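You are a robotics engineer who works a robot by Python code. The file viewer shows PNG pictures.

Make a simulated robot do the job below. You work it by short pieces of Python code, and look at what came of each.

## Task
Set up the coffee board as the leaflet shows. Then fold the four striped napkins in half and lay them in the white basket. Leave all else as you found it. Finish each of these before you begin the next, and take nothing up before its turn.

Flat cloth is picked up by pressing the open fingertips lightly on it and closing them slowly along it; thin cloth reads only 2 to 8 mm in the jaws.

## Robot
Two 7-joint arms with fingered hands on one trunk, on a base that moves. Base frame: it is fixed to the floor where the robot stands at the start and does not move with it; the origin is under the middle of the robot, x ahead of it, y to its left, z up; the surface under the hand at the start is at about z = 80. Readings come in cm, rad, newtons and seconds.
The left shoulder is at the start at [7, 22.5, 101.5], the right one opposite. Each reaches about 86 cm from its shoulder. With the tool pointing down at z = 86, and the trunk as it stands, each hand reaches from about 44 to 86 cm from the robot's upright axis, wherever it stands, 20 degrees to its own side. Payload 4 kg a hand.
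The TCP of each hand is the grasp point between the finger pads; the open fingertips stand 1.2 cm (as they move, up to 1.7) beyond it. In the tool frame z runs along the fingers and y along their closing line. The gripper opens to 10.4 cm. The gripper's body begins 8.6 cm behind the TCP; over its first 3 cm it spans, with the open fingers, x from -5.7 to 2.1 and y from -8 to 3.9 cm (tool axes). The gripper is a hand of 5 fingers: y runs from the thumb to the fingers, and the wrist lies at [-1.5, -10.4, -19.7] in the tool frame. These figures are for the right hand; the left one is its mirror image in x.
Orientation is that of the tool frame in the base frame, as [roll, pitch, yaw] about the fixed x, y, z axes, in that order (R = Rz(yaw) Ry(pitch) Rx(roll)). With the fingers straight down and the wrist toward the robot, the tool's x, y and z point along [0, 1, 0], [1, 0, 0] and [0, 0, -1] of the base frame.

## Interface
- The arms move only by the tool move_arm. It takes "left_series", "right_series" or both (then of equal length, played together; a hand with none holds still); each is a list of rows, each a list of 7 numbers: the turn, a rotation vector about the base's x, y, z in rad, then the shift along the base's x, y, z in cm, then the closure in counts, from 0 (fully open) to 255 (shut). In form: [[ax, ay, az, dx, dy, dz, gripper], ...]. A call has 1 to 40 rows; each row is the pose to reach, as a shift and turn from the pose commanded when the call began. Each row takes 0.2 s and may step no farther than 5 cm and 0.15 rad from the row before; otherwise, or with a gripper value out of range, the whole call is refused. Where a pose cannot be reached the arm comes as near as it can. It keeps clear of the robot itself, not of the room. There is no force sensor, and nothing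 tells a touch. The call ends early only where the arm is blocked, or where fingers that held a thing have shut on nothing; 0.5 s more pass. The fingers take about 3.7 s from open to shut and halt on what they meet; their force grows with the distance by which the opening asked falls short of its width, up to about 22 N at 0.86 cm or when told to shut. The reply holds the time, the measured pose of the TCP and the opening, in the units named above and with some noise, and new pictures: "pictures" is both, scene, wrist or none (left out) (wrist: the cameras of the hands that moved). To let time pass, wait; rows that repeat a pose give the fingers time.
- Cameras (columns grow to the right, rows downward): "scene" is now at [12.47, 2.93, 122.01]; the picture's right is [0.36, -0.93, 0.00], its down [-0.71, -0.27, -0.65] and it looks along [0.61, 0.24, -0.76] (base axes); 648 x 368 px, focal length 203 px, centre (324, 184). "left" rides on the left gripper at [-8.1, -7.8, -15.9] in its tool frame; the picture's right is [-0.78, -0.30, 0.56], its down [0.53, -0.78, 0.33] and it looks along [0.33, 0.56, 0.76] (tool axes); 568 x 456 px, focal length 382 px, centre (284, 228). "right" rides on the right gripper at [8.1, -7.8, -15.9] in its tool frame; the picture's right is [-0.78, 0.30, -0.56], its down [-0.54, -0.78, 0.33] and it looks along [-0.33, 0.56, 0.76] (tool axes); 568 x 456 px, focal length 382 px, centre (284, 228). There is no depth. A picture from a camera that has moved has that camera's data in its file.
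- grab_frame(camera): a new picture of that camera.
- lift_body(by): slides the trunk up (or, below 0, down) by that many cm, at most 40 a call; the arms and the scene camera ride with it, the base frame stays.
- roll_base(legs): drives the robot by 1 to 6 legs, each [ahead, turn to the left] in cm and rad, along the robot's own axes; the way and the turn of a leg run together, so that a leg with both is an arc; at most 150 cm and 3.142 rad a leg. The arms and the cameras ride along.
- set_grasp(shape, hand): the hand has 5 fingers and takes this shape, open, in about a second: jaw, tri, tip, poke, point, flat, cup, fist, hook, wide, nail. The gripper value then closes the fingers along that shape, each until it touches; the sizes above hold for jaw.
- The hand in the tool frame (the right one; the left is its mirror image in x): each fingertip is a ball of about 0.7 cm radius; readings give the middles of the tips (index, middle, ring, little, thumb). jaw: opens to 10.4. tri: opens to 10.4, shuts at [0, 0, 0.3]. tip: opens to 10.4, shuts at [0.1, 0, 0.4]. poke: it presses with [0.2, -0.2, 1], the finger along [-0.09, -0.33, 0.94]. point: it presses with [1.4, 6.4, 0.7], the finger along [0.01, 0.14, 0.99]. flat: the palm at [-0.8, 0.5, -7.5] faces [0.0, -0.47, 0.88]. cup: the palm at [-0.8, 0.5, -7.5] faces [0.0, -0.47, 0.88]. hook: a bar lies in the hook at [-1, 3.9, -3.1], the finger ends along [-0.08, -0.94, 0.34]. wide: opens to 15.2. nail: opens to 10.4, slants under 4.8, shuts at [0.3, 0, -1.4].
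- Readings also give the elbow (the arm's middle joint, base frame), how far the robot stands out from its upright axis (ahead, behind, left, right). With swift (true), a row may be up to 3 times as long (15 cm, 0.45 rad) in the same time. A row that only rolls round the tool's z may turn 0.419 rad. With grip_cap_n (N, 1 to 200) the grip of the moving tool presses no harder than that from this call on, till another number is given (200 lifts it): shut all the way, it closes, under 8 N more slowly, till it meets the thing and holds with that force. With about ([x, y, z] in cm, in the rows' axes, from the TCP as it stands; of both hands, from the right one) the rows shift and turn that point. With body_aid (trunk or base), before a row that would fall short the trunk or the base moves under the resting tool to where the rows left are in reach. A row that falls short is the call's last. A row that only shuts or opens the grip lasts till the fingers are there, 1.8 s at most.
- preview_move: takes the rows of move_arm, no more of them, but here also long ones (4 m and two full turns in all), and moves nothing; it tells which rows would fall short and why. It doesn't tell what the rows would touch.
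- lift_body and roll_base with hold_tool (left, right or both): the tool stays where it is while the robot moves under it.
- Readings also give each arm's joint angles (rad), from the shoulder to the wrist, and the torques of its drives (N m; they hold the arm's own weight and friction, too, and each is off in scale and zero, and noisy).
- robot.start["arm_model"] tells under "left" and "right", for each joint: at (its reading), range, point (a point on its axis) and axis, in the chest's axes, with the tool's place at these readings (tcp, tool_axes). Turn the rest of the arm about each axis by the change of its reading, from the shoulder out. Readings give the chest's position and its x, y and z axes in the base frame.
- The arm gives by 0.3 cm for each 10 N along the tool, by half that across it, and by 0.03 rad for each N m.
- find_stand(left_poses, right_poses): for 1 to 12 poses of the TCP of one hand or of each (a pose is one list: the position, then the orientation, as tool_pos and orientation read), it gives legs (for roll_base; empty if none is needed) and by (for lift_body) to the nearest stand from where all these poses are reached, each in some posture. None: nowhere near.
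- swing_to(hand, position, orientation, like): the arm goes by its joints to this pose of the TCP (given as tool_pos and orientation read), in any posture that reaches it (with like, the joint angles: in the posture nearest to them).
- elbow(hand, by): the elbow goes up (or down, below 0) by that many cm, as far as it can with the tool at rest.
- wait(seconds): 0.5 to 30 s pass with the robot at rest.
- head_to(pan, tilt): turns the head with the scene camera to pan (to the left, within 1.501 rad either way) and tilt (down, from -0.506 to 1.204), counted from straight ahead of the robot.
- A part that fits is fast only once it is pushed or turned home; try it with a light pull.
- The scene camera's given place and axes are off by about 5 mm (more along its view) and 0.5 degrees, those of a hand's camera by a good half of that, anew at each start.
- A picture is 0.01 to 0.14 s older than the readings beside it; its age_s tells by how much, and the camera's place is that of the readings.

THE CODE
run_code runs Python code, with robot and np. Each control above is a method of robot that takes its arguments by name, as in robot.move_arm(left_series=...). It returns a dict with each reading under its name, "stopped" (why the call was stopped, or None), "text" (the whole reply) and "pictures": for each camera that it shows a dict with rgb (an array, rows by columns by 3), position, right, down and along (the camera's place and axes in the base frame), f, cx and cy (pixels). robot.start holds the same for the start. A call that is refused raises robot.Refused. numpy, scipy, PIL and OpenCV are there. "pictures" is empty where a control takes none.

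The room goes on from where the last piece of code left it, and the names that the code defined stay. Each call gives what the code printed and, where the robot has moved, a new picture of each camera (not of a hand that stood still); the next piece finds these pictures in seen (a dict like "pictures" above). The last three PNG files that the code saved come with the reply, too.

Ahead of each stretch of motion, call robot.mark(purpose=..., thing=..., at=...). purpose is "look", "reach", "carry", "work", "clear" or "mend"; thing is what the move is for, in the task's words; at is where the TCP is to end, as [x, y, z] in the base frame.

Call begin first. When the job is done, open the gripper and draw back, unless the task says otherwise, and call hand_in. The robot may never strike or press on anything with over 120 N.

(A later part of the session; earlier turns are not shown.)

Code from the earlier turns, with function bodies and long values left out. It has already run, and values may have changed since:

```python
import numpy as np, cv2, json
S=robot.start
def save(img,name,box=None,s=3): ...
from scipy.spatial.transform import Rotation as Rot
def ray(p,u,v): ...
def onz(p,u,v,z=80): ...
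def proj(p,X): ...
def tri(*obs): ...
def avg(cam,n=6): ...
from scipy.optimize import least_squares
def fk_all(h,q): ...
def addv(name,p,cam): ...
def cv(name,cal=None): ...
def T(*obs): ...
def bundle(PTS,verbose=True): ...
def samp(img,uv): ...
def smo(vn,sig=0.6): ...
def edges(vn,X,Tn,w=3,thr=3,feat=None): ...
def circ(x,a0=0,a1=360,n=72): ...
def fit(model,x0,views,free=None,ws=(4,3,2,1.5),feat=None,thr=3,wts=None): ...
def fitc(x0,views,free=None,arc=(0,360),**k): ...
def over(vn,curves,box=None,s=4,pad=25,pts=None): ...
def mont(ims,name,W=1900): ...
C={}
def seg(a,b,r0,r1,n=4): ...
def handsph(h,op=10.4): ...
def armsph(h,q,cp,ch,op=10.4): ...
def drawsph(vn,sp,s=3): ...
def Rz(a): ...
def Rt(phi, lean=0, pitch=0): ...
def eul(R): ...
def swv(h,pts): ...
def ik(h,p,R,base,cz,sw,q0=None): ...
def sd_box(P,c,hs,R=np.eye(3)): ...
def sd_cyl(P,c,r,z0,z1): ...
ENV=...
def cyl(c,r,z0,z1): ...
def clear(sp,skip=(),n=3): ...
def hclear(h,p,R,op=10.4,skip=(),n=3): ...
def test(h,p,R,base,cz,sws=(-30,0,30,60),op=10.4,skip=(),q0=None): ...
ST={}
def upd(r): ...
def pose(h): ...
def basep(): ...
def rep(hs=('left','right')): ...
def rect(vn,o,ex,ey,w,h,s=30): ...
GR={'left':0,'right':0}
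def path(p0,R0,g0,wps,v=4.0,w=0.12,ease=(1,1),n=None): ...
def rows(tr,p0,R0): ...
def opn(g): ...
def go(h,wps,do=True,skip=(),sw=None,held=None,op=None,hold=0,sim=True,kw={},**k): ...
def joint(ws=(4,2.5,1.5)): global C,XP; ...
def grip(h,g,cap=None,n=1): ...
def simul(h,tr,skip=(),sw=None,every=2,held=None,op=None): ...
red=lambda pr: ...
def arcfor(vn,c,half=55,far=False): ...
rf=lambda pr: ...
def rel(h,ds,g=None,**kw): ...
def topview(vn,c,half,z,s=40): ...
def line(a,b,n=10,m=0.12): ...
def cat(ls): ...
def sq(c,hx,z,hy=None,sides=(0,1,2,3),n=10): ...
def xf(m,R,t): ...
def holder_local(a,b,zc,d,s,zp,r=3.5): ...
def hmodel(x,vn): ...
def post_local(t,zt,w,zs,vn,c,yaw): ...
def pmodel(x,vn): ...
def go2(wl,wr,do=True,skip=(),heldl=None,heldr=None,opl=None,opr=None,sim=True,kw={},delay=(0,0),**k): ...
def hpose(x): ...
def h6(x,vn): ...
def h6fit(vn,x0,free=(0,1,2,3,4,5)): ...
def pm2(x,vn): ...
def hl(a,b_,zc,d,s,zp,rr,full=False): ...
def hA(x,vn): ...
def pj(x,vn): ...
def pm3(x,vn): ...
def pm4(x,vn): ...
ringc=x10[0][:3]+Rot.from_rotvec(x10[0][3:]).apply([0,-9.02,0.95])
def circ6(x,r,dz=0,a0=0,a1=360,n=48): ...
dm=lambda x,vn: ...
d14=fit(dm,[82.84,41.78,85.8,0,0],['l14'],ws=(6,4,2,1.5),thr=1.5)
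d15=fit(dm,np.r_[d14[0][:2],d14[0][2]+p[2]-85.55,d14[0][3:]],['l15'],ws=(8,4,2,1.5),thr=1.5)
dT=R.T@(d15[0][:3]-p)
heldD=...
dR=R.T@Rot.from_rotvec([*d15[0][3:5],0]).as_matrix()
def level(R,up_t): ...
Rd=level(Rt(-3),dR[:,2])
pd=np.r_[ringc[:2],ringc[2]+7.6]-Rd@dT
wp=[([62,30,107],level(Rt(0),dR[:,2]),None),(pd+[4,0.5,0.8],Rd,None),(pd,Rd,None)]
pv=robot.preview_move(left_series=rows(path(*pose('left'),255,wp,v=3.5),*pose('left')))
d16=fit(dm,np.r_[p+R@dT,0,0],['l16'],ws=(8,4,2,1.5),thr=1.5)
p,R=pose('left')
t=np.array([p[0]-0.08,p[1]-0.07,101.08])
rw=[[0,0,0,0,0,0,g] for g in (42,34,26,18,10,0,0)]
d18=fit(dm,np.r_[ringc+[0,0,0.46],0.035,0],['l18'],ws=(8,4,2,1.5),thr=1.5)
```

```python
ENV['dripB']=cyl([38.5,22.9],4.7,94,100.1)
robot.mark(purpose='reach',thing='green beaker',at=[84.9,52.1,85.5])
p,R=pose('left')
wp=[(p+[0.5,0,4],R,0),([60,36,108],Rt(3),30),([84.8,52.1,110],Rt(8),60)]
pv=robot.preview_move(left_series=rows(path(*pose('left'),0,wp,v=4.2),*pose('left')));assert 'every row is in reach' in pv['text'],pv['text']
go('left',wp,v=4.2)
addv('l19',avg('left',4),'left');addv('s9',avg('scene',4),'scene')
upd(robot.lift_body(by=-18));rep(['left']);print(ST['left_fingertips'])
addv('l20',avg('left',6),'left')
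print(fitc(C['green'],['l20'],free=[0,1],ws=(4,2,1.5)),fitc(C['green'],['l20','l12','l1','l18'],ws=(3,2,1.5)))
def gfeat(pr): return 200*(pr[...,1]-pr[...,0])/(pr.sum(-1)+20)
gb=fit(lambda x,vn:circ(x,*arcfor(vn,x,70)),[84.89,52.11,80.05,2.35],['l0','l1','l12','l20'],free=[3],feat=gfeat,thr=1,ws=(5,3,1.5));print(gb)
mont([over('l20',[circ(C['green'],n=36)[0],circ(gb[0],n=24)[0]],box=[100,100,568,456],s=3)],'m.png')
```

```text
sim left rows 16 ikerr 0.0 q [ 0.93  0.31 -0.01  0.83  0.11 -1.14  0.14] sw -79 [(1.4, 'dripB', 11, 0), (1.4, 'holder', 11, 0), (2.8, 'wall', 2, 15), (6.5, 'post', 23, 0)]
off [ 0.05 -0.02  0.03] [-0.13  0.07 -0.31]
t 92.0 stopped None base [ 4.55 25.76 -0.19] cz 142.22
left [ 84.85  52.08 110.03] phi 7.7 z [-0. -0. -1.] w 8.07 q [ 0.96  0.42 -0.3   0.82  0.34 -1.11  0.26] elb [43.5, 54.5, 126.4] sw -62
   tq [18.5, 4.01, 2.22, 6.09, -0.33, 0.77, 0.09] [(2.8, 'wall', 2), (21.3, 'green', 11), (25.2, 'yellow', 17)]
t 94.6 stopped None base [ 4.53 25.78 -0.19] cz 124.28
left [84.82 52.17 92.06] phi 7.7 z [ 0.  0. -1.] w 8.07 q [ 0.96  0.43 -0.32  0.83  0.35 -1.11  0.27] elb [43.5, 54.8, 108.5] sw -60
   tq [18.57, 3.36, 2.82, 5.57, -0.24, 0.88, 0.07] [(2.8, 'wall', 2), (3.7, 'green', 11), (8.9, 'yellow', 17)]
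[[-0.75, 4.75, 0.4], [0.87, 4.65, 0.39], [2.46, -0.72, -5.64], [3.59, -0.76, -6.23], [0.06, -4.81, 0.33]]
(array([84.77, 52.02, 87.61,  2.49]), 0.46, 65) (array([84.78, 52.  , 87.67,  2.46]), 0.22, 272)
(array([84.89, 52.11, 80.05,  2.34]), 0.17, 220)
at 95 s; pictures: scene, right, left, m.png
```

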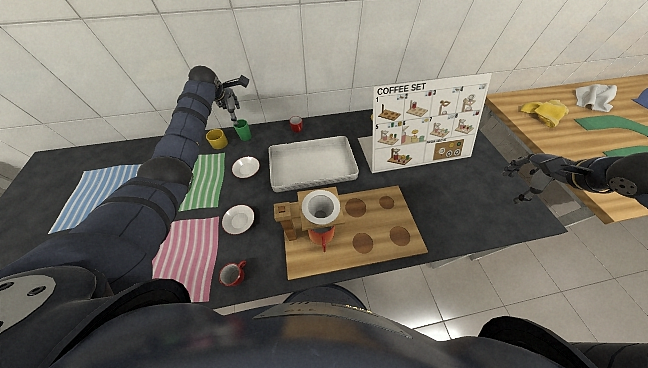

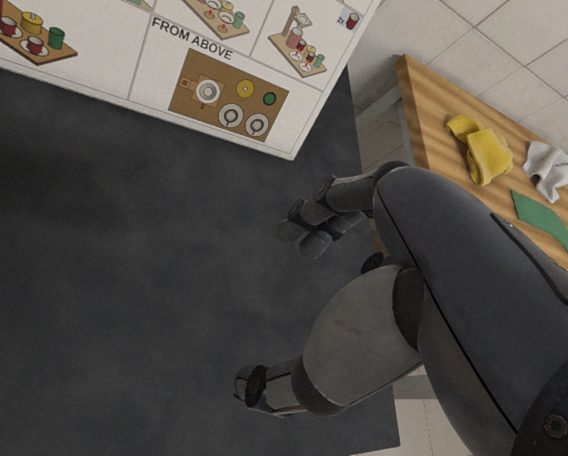

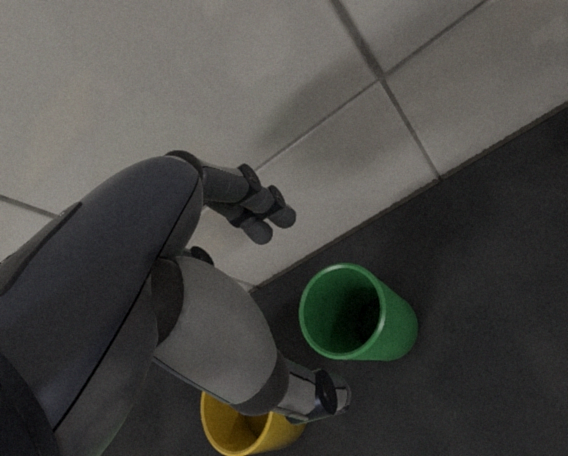

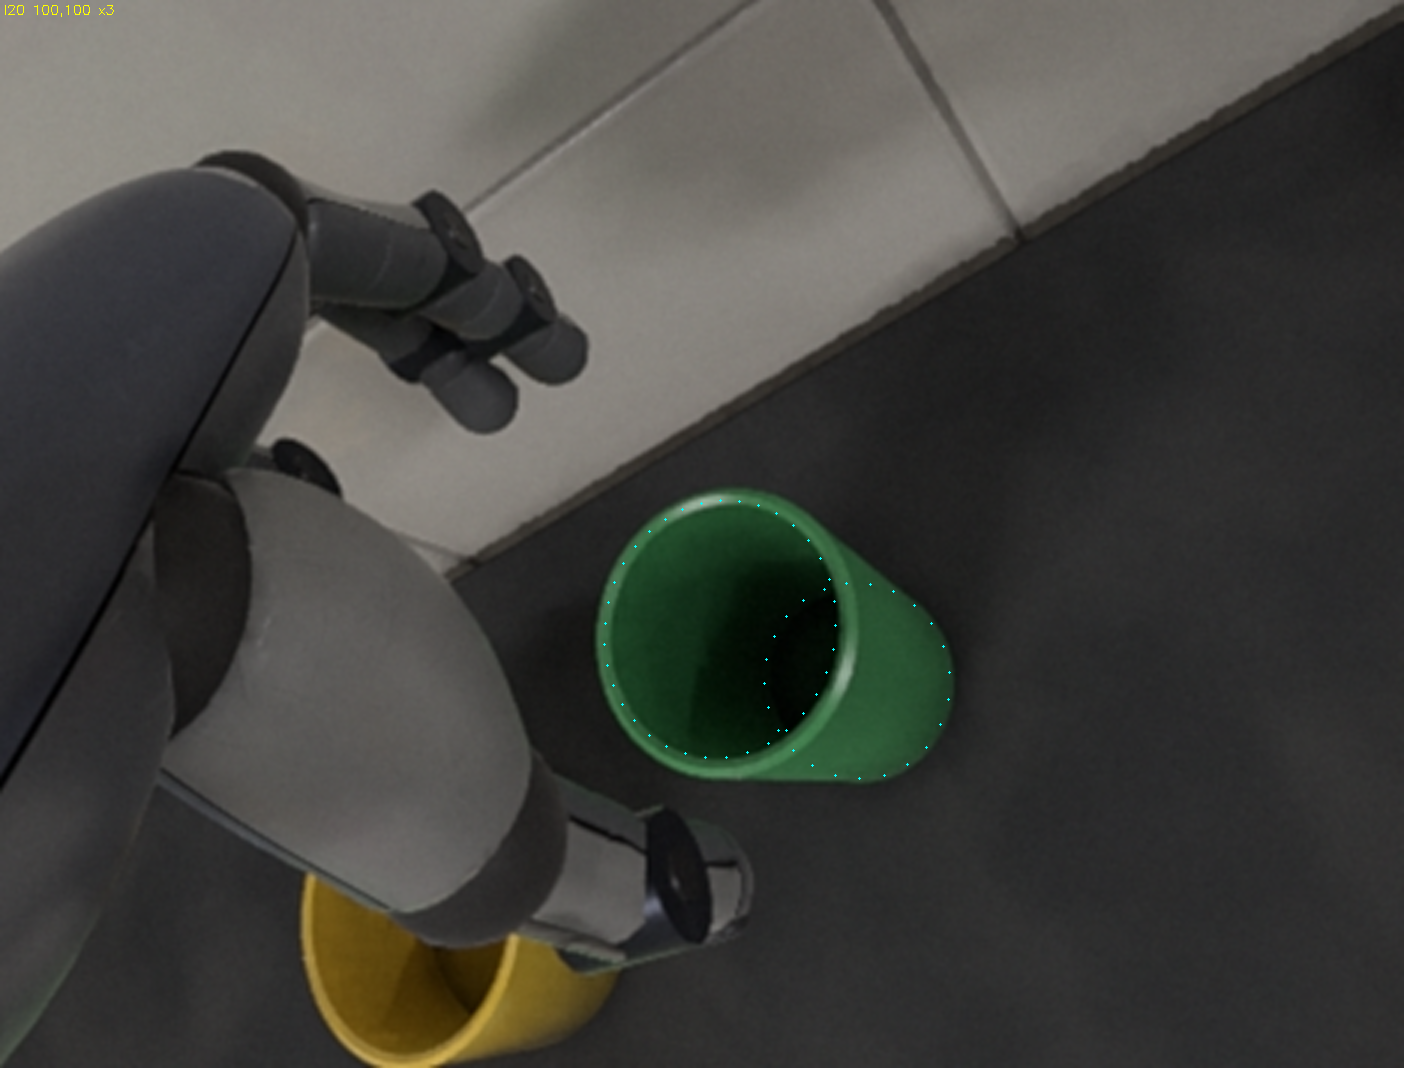

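```python
C['green']=np.array([84.8,52.03,87.65,2.47]);Rg=Rt(8)
go('left',[([84.8,52.0,86.05],Rg,60)],v=2.2,skip=('green',))
grip('left',255,cap=10)
addv('l21',avg('left',4),'left');pg0=pose('left')[0]
robot.mark(purpose='carry',thing='green beaker',at=[46.85,-0.35,87.4])
upd(robot.lift_body(by=18));rep(['left']);print(ST['left_fingertips'])
addv('l22',avg('left',6),'left');ENV.pop('green')
def cupfit(vn,x0,rt,rb,h,featb,arct=(0,360),ro=None,thr=1,free=None,half=65):
    # x: foot centre (3), tilt (2); rim inner radius rt, foot radius rb, height h
    x=np.array(x0,float);free=[0,1,2,3,4] if free is None else free
    for w in (7,4,2.5,1.5):
        ab=arcfor(vn,x,half)
        ms=[lambda x:circ6(x,rt,h,*arct,48),lambda x:circ6(x,rb,0,*ab,24)]
        E=[edges(vn,*ms[0](x),w=w,thr=2),edges(vn,*ms[1](x),w=w,feat=featb,thr=thr)];p=cv(vn)
        def res(f):
            y=x.copy();y[free]=f
            return np.concatenate([(((proj(p,m(y)[0])-e[0])*e[1]).sum(1))[e[2]] for m,e in zip(ms,E)]+[(f-np.array(x0)[free])*0.02])
        o=least_squares(res,x[free],loss='cauchy',f_scale=0.4);x[free]=o.x
    print(vn,'foot',x[:3],'tilt',np.degrees(x[3:]),'res',round(np.median(abs(o.fun)),2),len(o.fun))
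    return x,[m(x)[0] for m in ms]
p,R=pose('left')
g20=cupfit('l20',[84.8,52.03,80.05,0,0],2.42,2.34,7.6,gfeat)
g21=cupfit('l21',[84.8,52.03,80.05,0,0],2.42,2.34,7.6,gfeat,arct=(-170,60))
g22=cupfit('l22',g21[0]+np.r_[p-pg0,0,0],2.42,2.34,7.6,gfeat,arct=(-170,60));print(R.T@(g22[0][:3]-p))
mont([over('l21',g21[1],s=5),over('l22',g22[1],s=5)],'m.png')
```

```text
sim left rows 5 ikerr 0.0 q [ 0.93  0.39 -0.33  0.67  0.34 -0.94  0.27] sw -60 [(2.8, 'wall', 2, 0), (5.0, 'table', 11, 4), (5.5, 'yellow', 23, 4)]
off [-0.01 -0.1  -0.03] [ 0.   -0.02  0.09]
t 96.1 stopped None base [ 4.56 25.77 -0.19] cz 124.28
left [84.79 51.9  86.02] phi 8.1 z [ 0.  0. -1.] w 8.07 q [ 0.93  0.39 -0.33  0.68  0.33 -0.95  0.27] elb [43.2, 53.4, 107.4] sw -60
   tq [18.92, 4.04, 2.26, 6.13, -0.25, 0.7, 0.09] [(1.2, 'green', 5), (2.8, 'wall', 2), (5.1, 'table', 11)]
grip 255 w 4.62 [[-0.79, 2.92, 0.41], [0.83, 2.83, 0.38], [2.51, -0.7, -6.11], [3.6, -0.68, -6.67], [-0.17, -3.28, 0.31]] [84.8, 51.93, 85.99] t 98.4 None
t 101.2 stopped None base [ 4.62 25.75 -0.19] cz 142.3
left [ 84.81  51.85 103.85] phi 8.2 z [ 0.  0. -1.] w 4.62 q [ 0.93  0.39 -0.34  0.68  0.34 -0.94  0.28] elb [43.2, 53.5, 125.5] sw -60
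   tq [19.67, 4.4, 2.53, 6.4, -0.23, 0.69, 0.06] [(3.5, 'wall', 2), (15.1, 'green', 11), (19.2, 'yellow', 17)]
[[-0.79, 2.92, 0.41], [0.83, 2.83, 0.38], [2.43, -0.46, -6.48], [3.75, -0.46, -7.11], [-0.17, -3.28, 0.31]]
l20 foot [84.55 51.62 81.62] tilt [ 0.89 -2.53] res 0.19 63
l21 foot [84.59 51.7  80.77] tilt [ 1.24 -1.56] res 0.14 59
l22 foot [84.48 51.66 98.63] tilt [ 1.6  -0.93] res 0.2 61
[-0.14 -0.35  5.22]
at 101 s; pictures: scene, right, left, m.png
```

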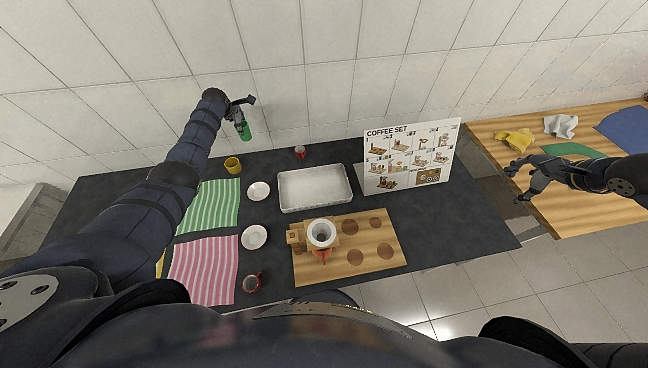

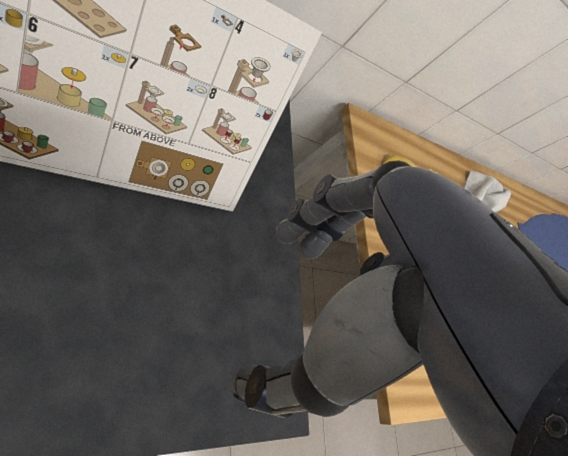

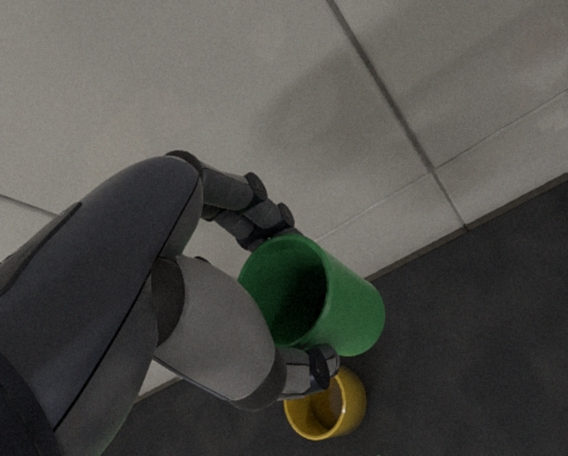

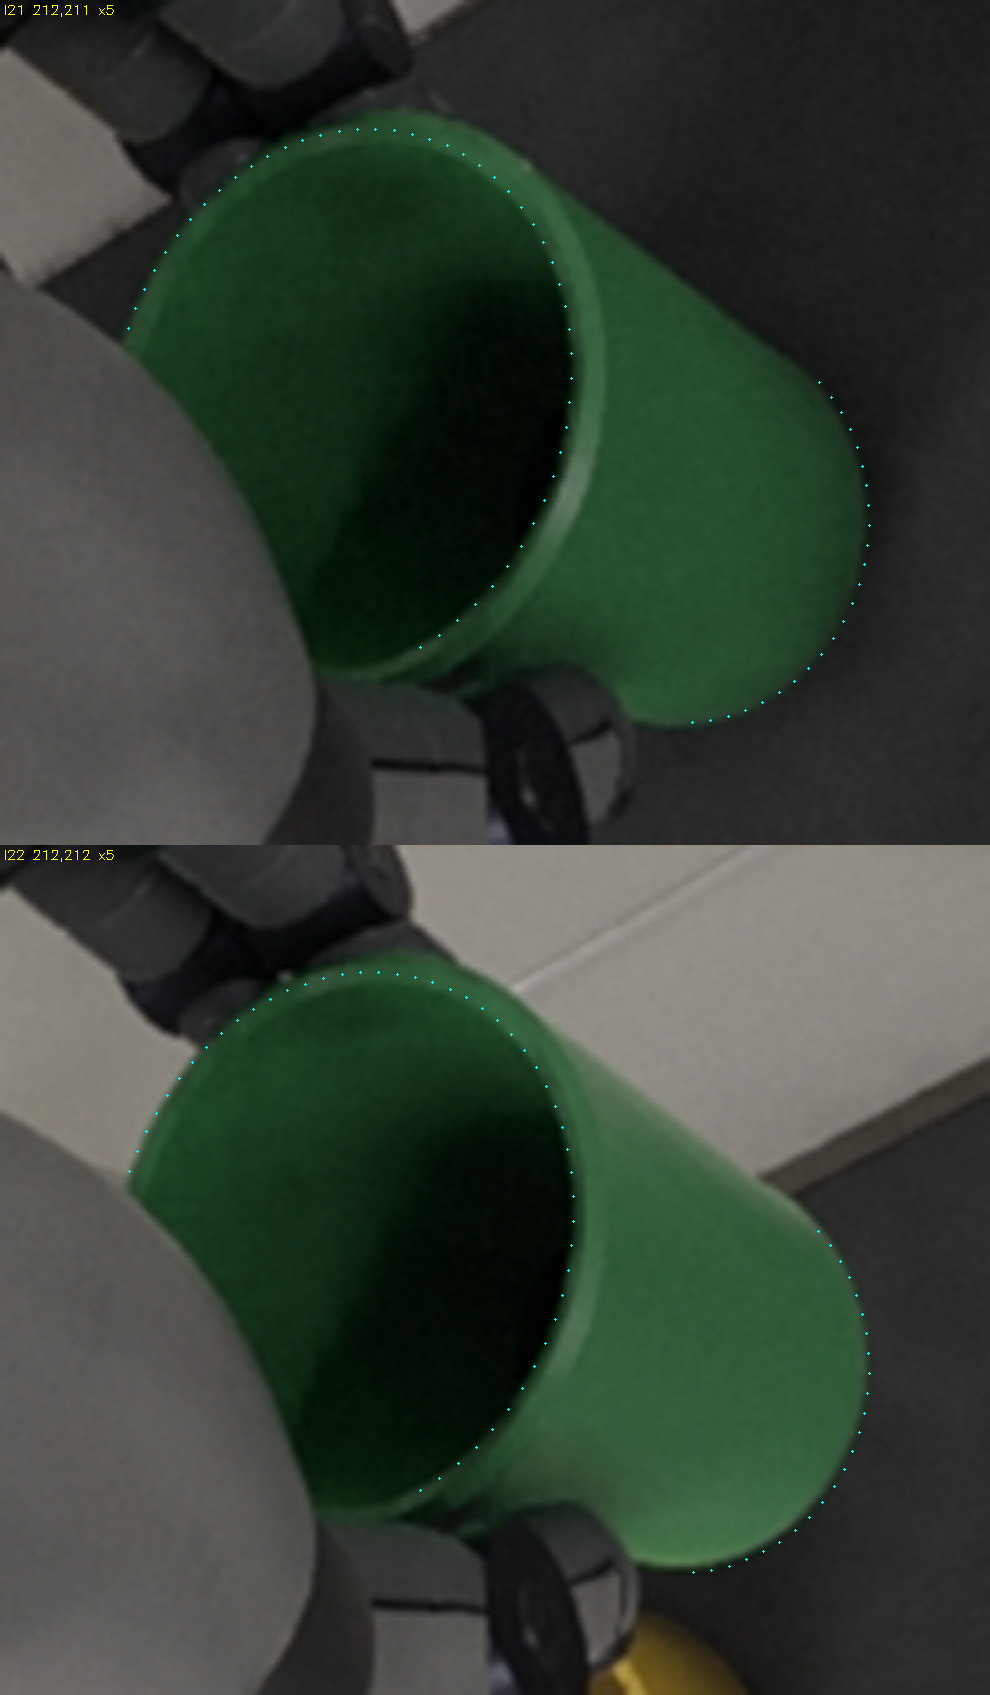

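```python
def footfit(vn,c,r,feat,half=65,thr=1,ws=(7,4,2.5,1.5)):
    o=fit(lambda x,v:circ(x,*arcfor(v,c,half),40),np.r_[c[:3],r],[vn],free=[0,1],feat=feat,thr=thr,ws=ws);return o[0][:3],o[1],o[2]
print(fit(lambda x,vn:circ(x,*arcfor(vn,x,75)),[84.8,52.03,80.05,2.35],['l12','l20'],free=[0,1,3],feat=gfeat,thr=1,ws=(3,1.5)))
print(footfit('l20',[84.8,52.03,80.05],2.36,gfeat),footfit('l21',[84.8,52.0,80.05],2.36,gfeat))
p,R=pose('left')
f22=footfit('l22',np.array([84.8,52.0,80.05])+p-pg0,2.36,gfeat);print(f22)
gT=R.T@(f22[0]-p);print(gT)
heldG=np.array([list(gT-[0,0,2.4])+[2.6]])
Rq=Rt(-12);pq=np.r_[C['rG'][:2],81.76+1.5]-Rq@gT
wp=[([64,24,101],Rt(-3),None),(pq+[2,1.5,7],Rq,None),(pq,Rq,None)]
for sw in (None,-85,-30): go('left',wp,do=False,held=heldG,op=5.3,v=3.8,sw=sw)
```

```text
(array([84.92, 52.02, 80.05,  2.41]), 0.3, 131)
(array([84.86, 51.97, 80.05]), 0.2, 37) (array([84.76, 51.92, 80.05]), 0.25, 39)
(array([84.64, 51.89, 97.91]), 0.2, 38)
[ 0.07 -0.17  5.94]
sim left rows 21 ikerr 0.0 q [ 0.54 -0.28 -1.26  0.95 -0.2  -1.18  1.33] sw -60 [(1.6, 'board', 69, 20), (3.2, 'table', 69, 20), (4.5, 'wall', 2, 0), (7.5, 'holder', 55, 20)]
every row is in reach
sim left rows 21 ikerr 0.0 q [ 0.36 -0.37 -0.92  0.95 -0.5  -1.11  1.11] sw -85 [(1.6, 'board', 69, 20), (3.2, 'table', 69, 20), (4.5, 'wall', 2, 0), (7.2, 'holder', 55, 20)]
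every row is in reach
sim left rows 21 ikerr 0.0 q [ 0.77 -0.26 -1.67  0.95  0.16 -1.19  1.59] sw -30 [(1.6, 'board', 69, 20), (3.2, 'table', 69, 20), (4.5, 'wall', 2, 0), (8.4, 'basket', 17, 20)]
every row is in reach
at 101 s; pictures: scene
```

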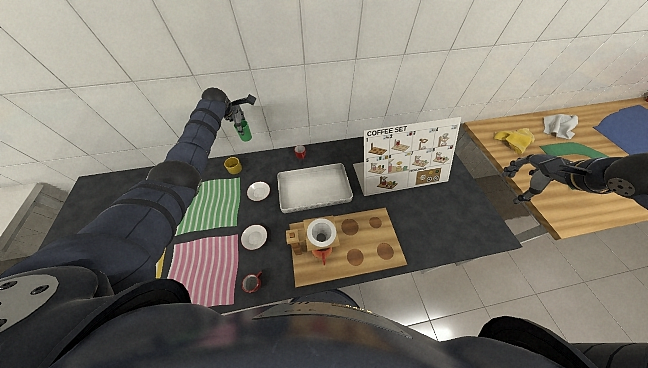

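```python
go('left',wp,held=heldG,op=5.3,v=3.8,sim=False)
addv('l23',avg('left',6),'left')
def align(vn,h,fT,r,feat,rec,others=(),half=65,rhalf=85,thr=1):
    p,R=pose(h);f=footfit(vn,p+R@fT,r,feat,half,thr);print('foot',f,'pred',p+R@fT)
    rc=fit(lambda x,v:circ(x,*arcfor(v,C[rec],rhalf),40),C[rec],[vn],free=[0,1],ws=(3,2,1.5));print('recess',rc,C[rec])
    for o in others: print(o,fitc(C[o],[vn],free=[0,1],ws=(3,2,1.5))[0]-C[o])
    mont([over(vn,[circ(np.r_[f[0],r],*arcfor(vn,f[0],half),24)[0],circ(rc[0],n=48)[0]],s=7)],'m.png')
    return rc[0][:2]-f[0][:2],f[0][2]
print(align('l23','left',gT,2.36,gfeat,'rG'))
```

```text
off [0.02 0.03 0.19] [0.   0.02 0.09]
t 108.1 stopped None base [ 4.56 25.73 -0.19] cz 142.28
left [47.02 -0.42 89.39] phi -11.9 z [-0.  0. -1.] w 4.58 q [ 0.81 -0.26 -1.72  0.96  0.21 -1.19  1.62] elb [35.8, 32.1, 120.4] sw -26
   tq [13.1, -7.46, 4.2, 3.22, -0.79, -0.05, 0.05] [(6.9, 'board', 11), (8.5, 'table', 11), (8.8, 'basket', 17)]
foot (array([46.87, -0.42, 83.45]), 0.22, 38) pred [46.87 -0.32 83.45]
recess (array([46.88, -0.35, 81.76,  2.58]), 0.1, 42) [46.85 -0.35 81.76  2.58]
(array([0.01, 0.07]), np.float64(83.45013786714716))
at 108 s; pictures: scene, left, m.png
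```

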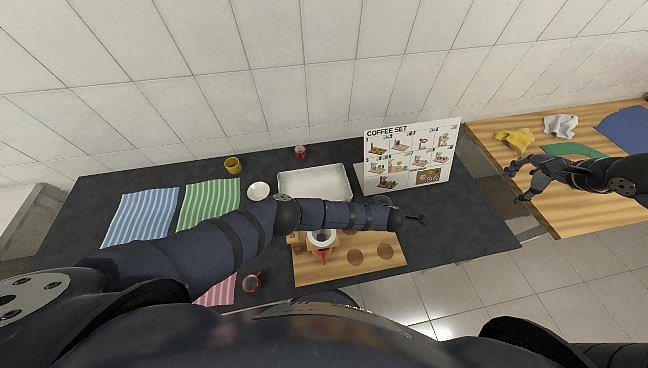

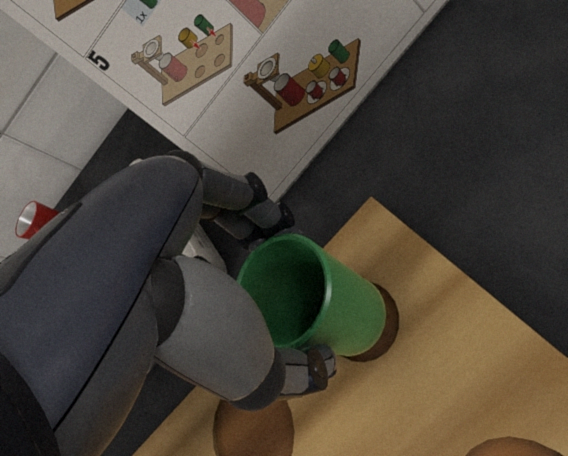

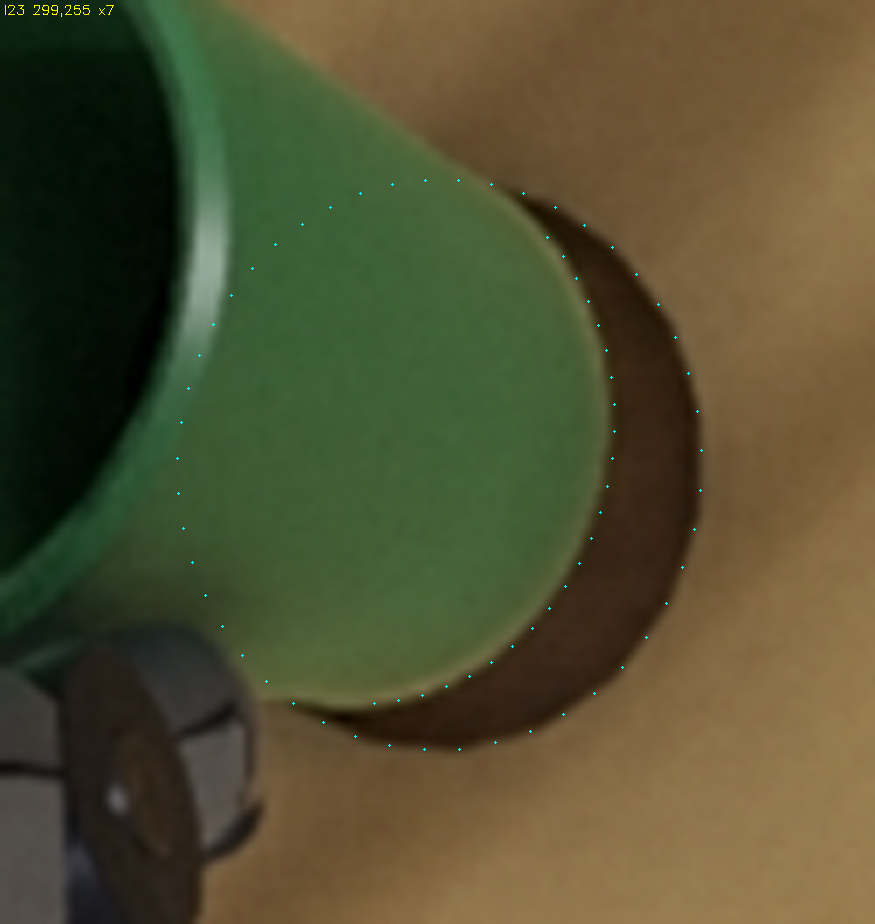

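```python
rel('left',[(0.01,0.06,-0.6),(0.01,0.06,-1.3),(0.01,0.06,-1.8),(0.01,0.06,-2.1)])
addv('l24',avg('left',4),'left');p,R=pose('left');print('foot pred',p+R@gT)
mont([over('l24',[circ(C['rG'],n=24)[0]],s=7)],'m.png')
```

```text
t 108.7 stopped None base [ 4.55 25.73 -0.19] cz 142.29
left [47.04 -0.39 89.07] phi -12.0 z [-0.  0. -1.] w 4.58 q [ 0.81 -0.26 -1.72  0.95  0.21 -1.18  1.62] elb [35.7, 32.1, 120.3] sw -26
   tq [13.08, -7.3, 4.48, 3.43, -0.76, -0.07, 0.05] [(6.5, 'board', 11), (8.1, 'table', 11), (8.5, 'basket', 17)]
foot pred [46.88 -0.29 83.13]
at 109 s; pictures: scene, left, m.png
```

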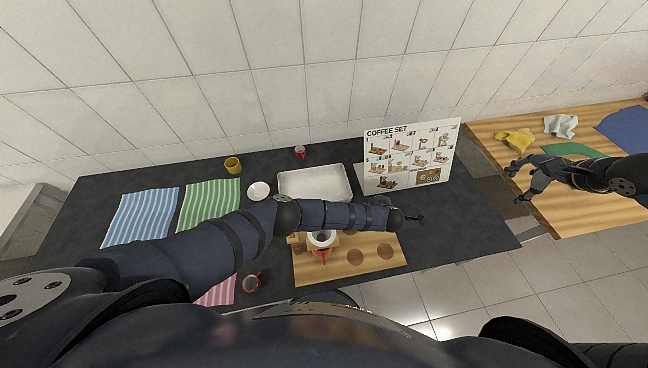

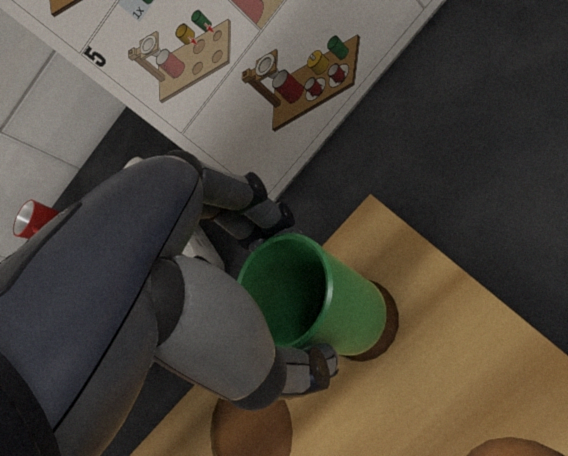

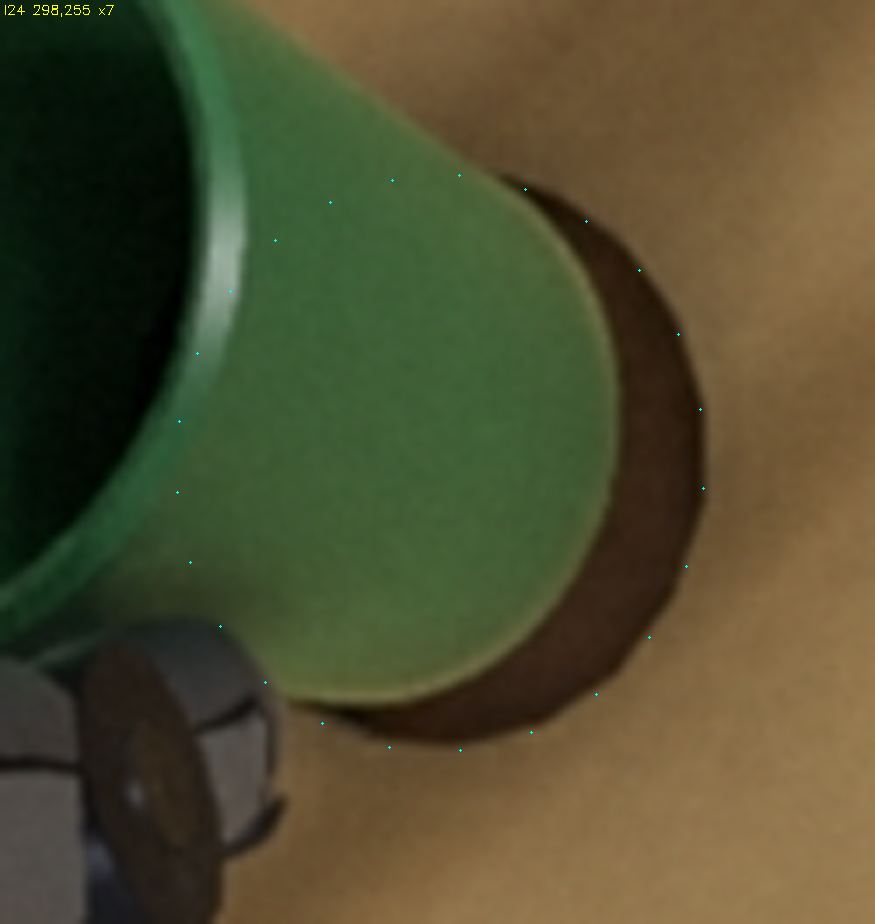

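```python
print({k:v for k,v in ST.items() if k not in S})
def upd(r):
    global LAST
    LAST=r;ST.update({k:v for k,v in r.items() if k not in('pictures','text')})
    ex=[l for l in r['text'].split('\n') if l.split(':')[0] not in S and l.strip()]
    if ex: print('NOTE',ex)
    return r
print(robot.preview_move(left_series=[[0,0,0,0,0,-d,255] for d in (0.5,1,1.75)])['text'])
```

```text
{"left joints allow a turn about the tool's z of": [1.047, 0.0], "right joints allow a turn about the tool's z of": [5.76, -0.175], 'left hand out of reach, approached as far as the arm can': "row 1 (row 1: the arm would meet the robot's body; short by 0.3 cm and 0.0 rad)"}
left hand would fall short: row 1, 2, 3 (row 1: the arm would meet the robot's body; short by 0.5 cm and 0.0 rad; the last pose is in reach with the trunk moved by -5.0 cm; with body_aid the robot looks for a place from which the rows are in reach)
left fingertips at the last pose, as now bent (base frame): [[49.7, -1.9, 86.9], [50.0, -0.2, 86.9], [47.1, 2.2, 93.8], [47.3, 3.4, 94.4], [43.8, 0.2, 87.0]]
at 109 s; pictures: scene
```

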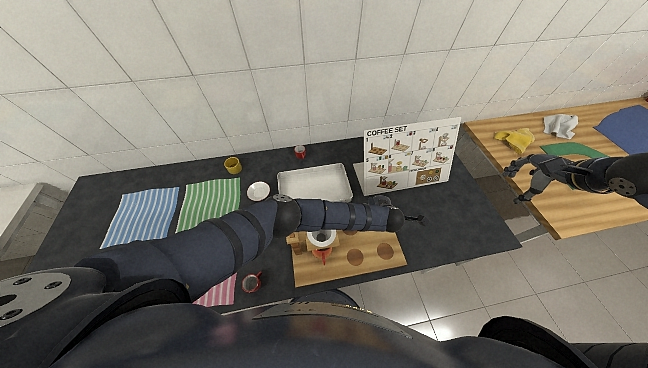

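```python
upd(robot.lift_body(by=-1.8));rep(['left'])
addv('l24',avg('left',4),'left');p,R=pose('left');print('foot pred',p+R@gT)
mont([over('l24',[circ(C['rG'],n=24)[0]],s=7)],'m.png')
```

```text
t 109.5 stopped None base [ 4.58 25.69 -0.19] cz 140.39
left [47.08 -0.39 87.39] phi -12.0 z [-0.  0. -1.] w 4.6 q [ 0.81 -0.26 -1.73  0.96  0.22 -1.18  1.63] elb [35.9, 32.1, 118.6] sw -25
   tq [12.84, -6.51, 3.7, 2.82, -0.65, 0.01, 0.13] [(4.8, 'board', 11), (6.4, 'table', 11), (7.5, 'holder', 54)]
foot pred [46.93 -0.29 81.45]
at 109 s; pictures: scene, right, left, m.png
```

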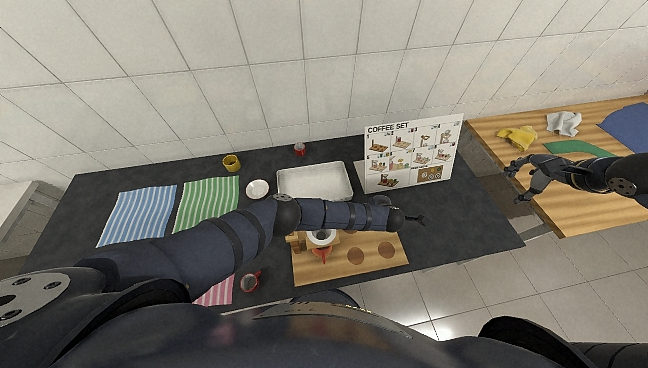

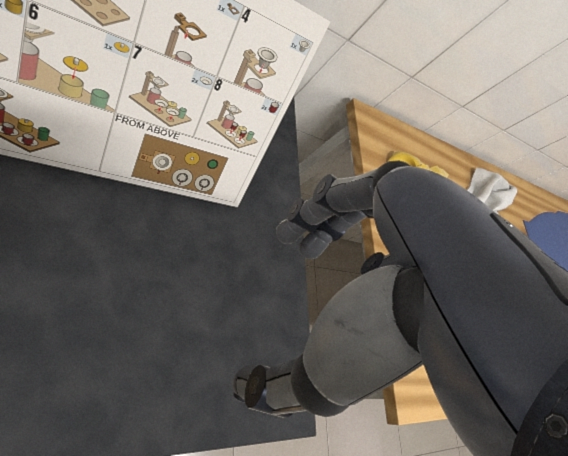

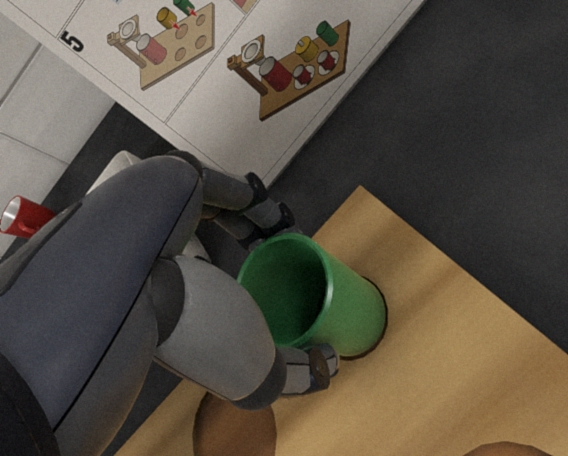

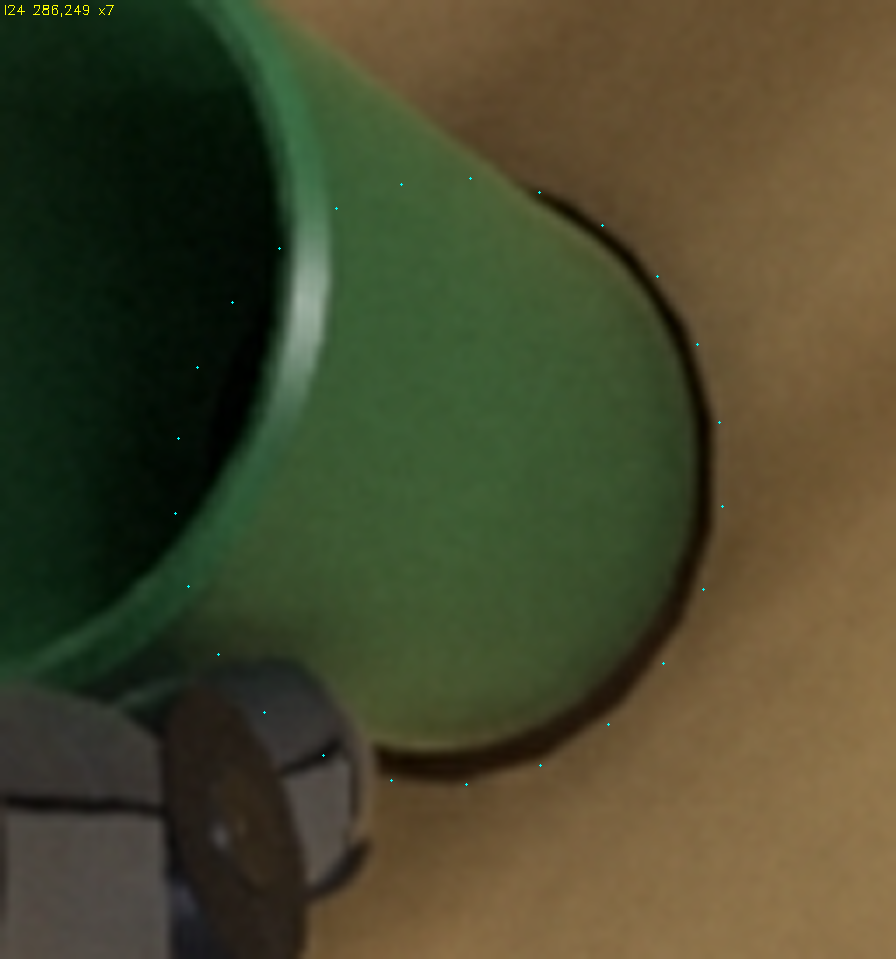

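```python
robot.mark(purpose='clear',thing='green beaker',at=[47,0,94])
grip('left',70)
addv('l25',avg('left',4),'left')
g25=cupfit('l25',[46.87,-0.35,81.45,0,0],2.42,2.36,7.6,gfeat,arct=(-190,40),free=[0,1,3,4]);cupfit('l21',[84.8,52.03,80.05,0,0],2.42,2.36,7.6,gfeat,arct=(-170,60),free=[0,1,3,4])
ENV['greenB']=cyl(C['rG'],2.8,81,89.1)
def yfeat(pr): return 200*(pr[...,0]-pr[...,2])/(pr.sum(-1)+20)
yo=fit(lambda x,vn:circ(x,*arcfor(vn,x,80,True)),[82.4,63,84.9,3.4],['l0','l12','l15','l22'],feat=yfeat,ws=(5,3,1.5));print('outer far',yo)
yb=fit(lambda x,vn:circ(x,*arcfor(vn,x,70)),[82.4,63,80.05,3.35],['l0','l12','l15','l22'],free=[0,1,3],feat=yfeat,ws=(5,3,1.5));print('foot',yb)
mont([over('l25',g25[1],s=4)]+[over(v,[circ(yo[0],n=36)[0],circ(yb[0],*arcfor(v,yb[0],70),n=14)[0]],s=5,pad=8) for v in ['l12','l15','l22']],'m.png')
```

```text
NOTE ["left joints allow a turn about the tool's z of: [1.047, 0.0]"]
grip 70 w 7.75 [[-0.9, 4.48, 0.39], [0.86, 4.59, 0.33], [2.45, -0.64, -5.64], [3.61, -0.97, -6.3], [0.01, -4.59, 0.38]] [47.08, -0.36, 87.28] t 111.0 None
l25 foot [47.   -0.37 81.45] tilt [ 0.12 -0.95] res 0.1 65
l21 foot [84.74 51.91 80.05] tilt [0.11 1.63] res 0.2 43
outer far (array([82.34, 62.96, 84.67,  3.74]), 0.28, 200)
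foot (array([82.2 , 62.84, 80.05,  3.48]), 0.21, 249)
at 111 s; pictures: scene, left, m.png
```

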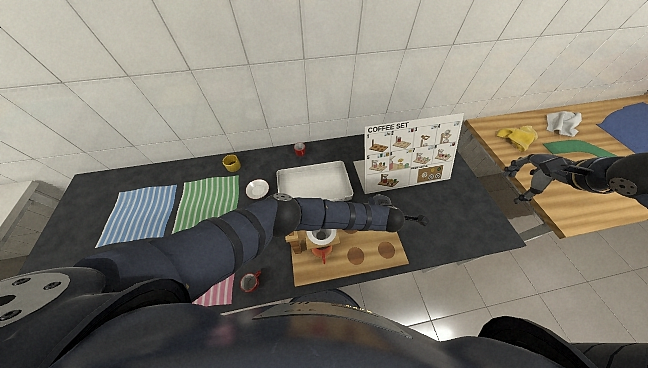

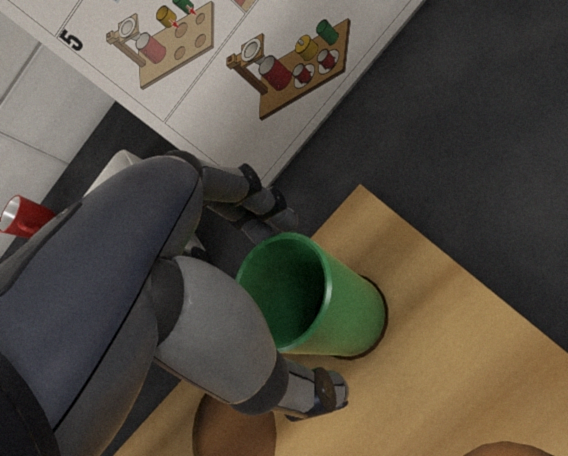

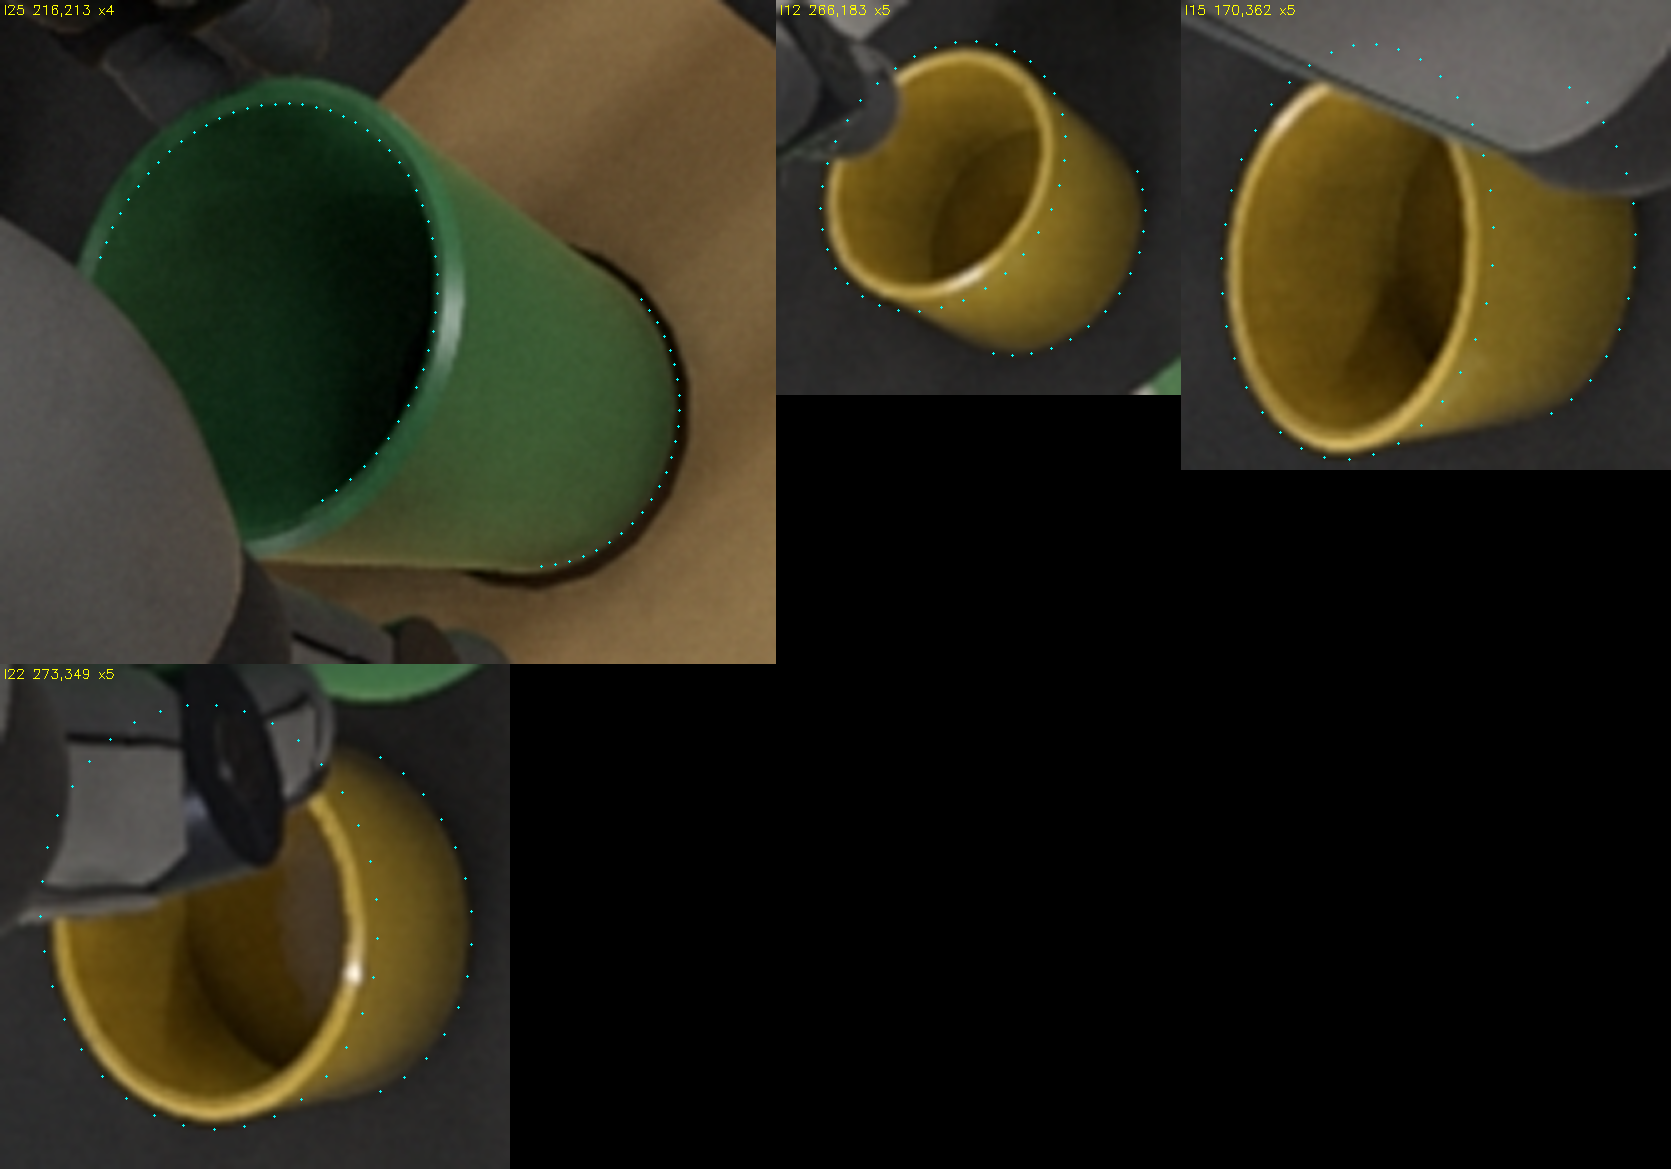

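```python
def safe(h,wp,**k):
    kk={a:b for a,b in k.items() if a in('v','w','ease','n')}
    pv=robot.preview_move(**{h+'_series':rows(path(*pose(h),GR[h],wp,**kk),*pose(h))[:40]})
    assert 'every row is in reach' in pv['text'],pv['text']
    return go(h,wp,**k)
robot.mark(purpose='reach',thing='yellow sugar bowl',at=[82.3,62.9,83.2])
p,R=pose('left')
wp=[(p+[0.3,0.2,5],R,70),([62,20,102],Rt(-2),50),([82.3,62.9,106],Rt(13),35)]
safe('left',wp,v=4.2)
upd(robot.lift_body(by=-17));rep(['left']);print(ST['left_fingertips'])
addv('l26',avg('left',6),'left');addv('s10',avg('scene',4),'scene')
yf=lambda pr:pr[...,0]-pr[...,2]
yo=fit(lambda x,vn:circ(x,*arcfor(vn,x,85,True)),[82.3,62.9,84.9,3.4],['l0','l12','l15','l22','l26'],ws=(5,3,1.5));print('outer far',yo)
yb=fit(lambda x,vn:circ(x,*arcfor(vn,x,75)),[82.3,62.9,80.05,3.35],['l12','l15','l22','l26'],free=[0,1,3],feat=yf,thr=1,ws=(5,3,1.5));print('foot',yb)
print(footfit('l26',yb[0],yb[0][3],yf))
mont([over(v,[circ(yo[0],n=36)[0],circ(yb[0],*arcfor(v,yb[0],70),n=14)[0]],s=6,pad=20) for v in ['l26']],'m.png')
```

```text
sim left rows 21 ikerr 0.0 q [ 1.    0.77 -0.84  0.84  0.81 -0.92  0.44] sw -25 [(0.8, 'greenB', 30, 0), (4.0, 'wall', 2, 20), (6.3, 'board', 11, 0), (7.6, 'basket', 17, 0)]
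NOTE ["left joints allow a turn about the tool's z of: [0.524, -0.873]"]
off [-0.05 -0.02 -0.07] [ 0.16 -0.17 -0.1 ]
t 116.2 stopped None base [ 4.56 25.76 -0.19] cz 140.49
left [ 82.25  62.88 105.93] phi 12.9 z [ 0.  0. -1.] w 8.9 q [ 1.14  0.83 -1.22  0.85  1.01 -0.82  0.55] elb [41.3, 65.3, 131.3] sw -8
   tq [16.74, 5.09, 5.29, 1.68, -0.38, 0.74, 0.12] [(4.1, 'wall', 2), (19.9, 'yellow', 11), (25.0, 'table', 11)]
t 118.8 stopped None base [ 4.52 25.78 -0.19] cz 123.53
left [82.2  62.96 89.08] phi 12.9 z [ 0.  0. -1.] w 8.9 q [ 1.15  0.84 -1.23  0.85  1.02 -0.82  0.55] elb [41.3, 65.3, 114.5] sw -8
   tq [16.22, 4.11, 5.12, 1.02, -0.35, 0.78, 0.04] [(3.3, 'yellow', 11), (4.1, 'wall', 2), (8.1, 'table', 11)]
[[-0.9, 5.16, 0.34], [0.94, 5.1, 0.4], [2.47, -0.67, -5.51], [3.56, -0.89, -6.19], [-0.02, -5.21, 0.33]]
outer far (array([82.16, 62.9 , 84.85,  3.42]), 0.19, 300)
foot (array([82.15, 62.76, 80.05,  3.3 ]), 0.24, 230)
(array([82.09, 62.78, 80.05]), 0.24, 37)
at 119 s; pictures: scene, right, left, m.png
```

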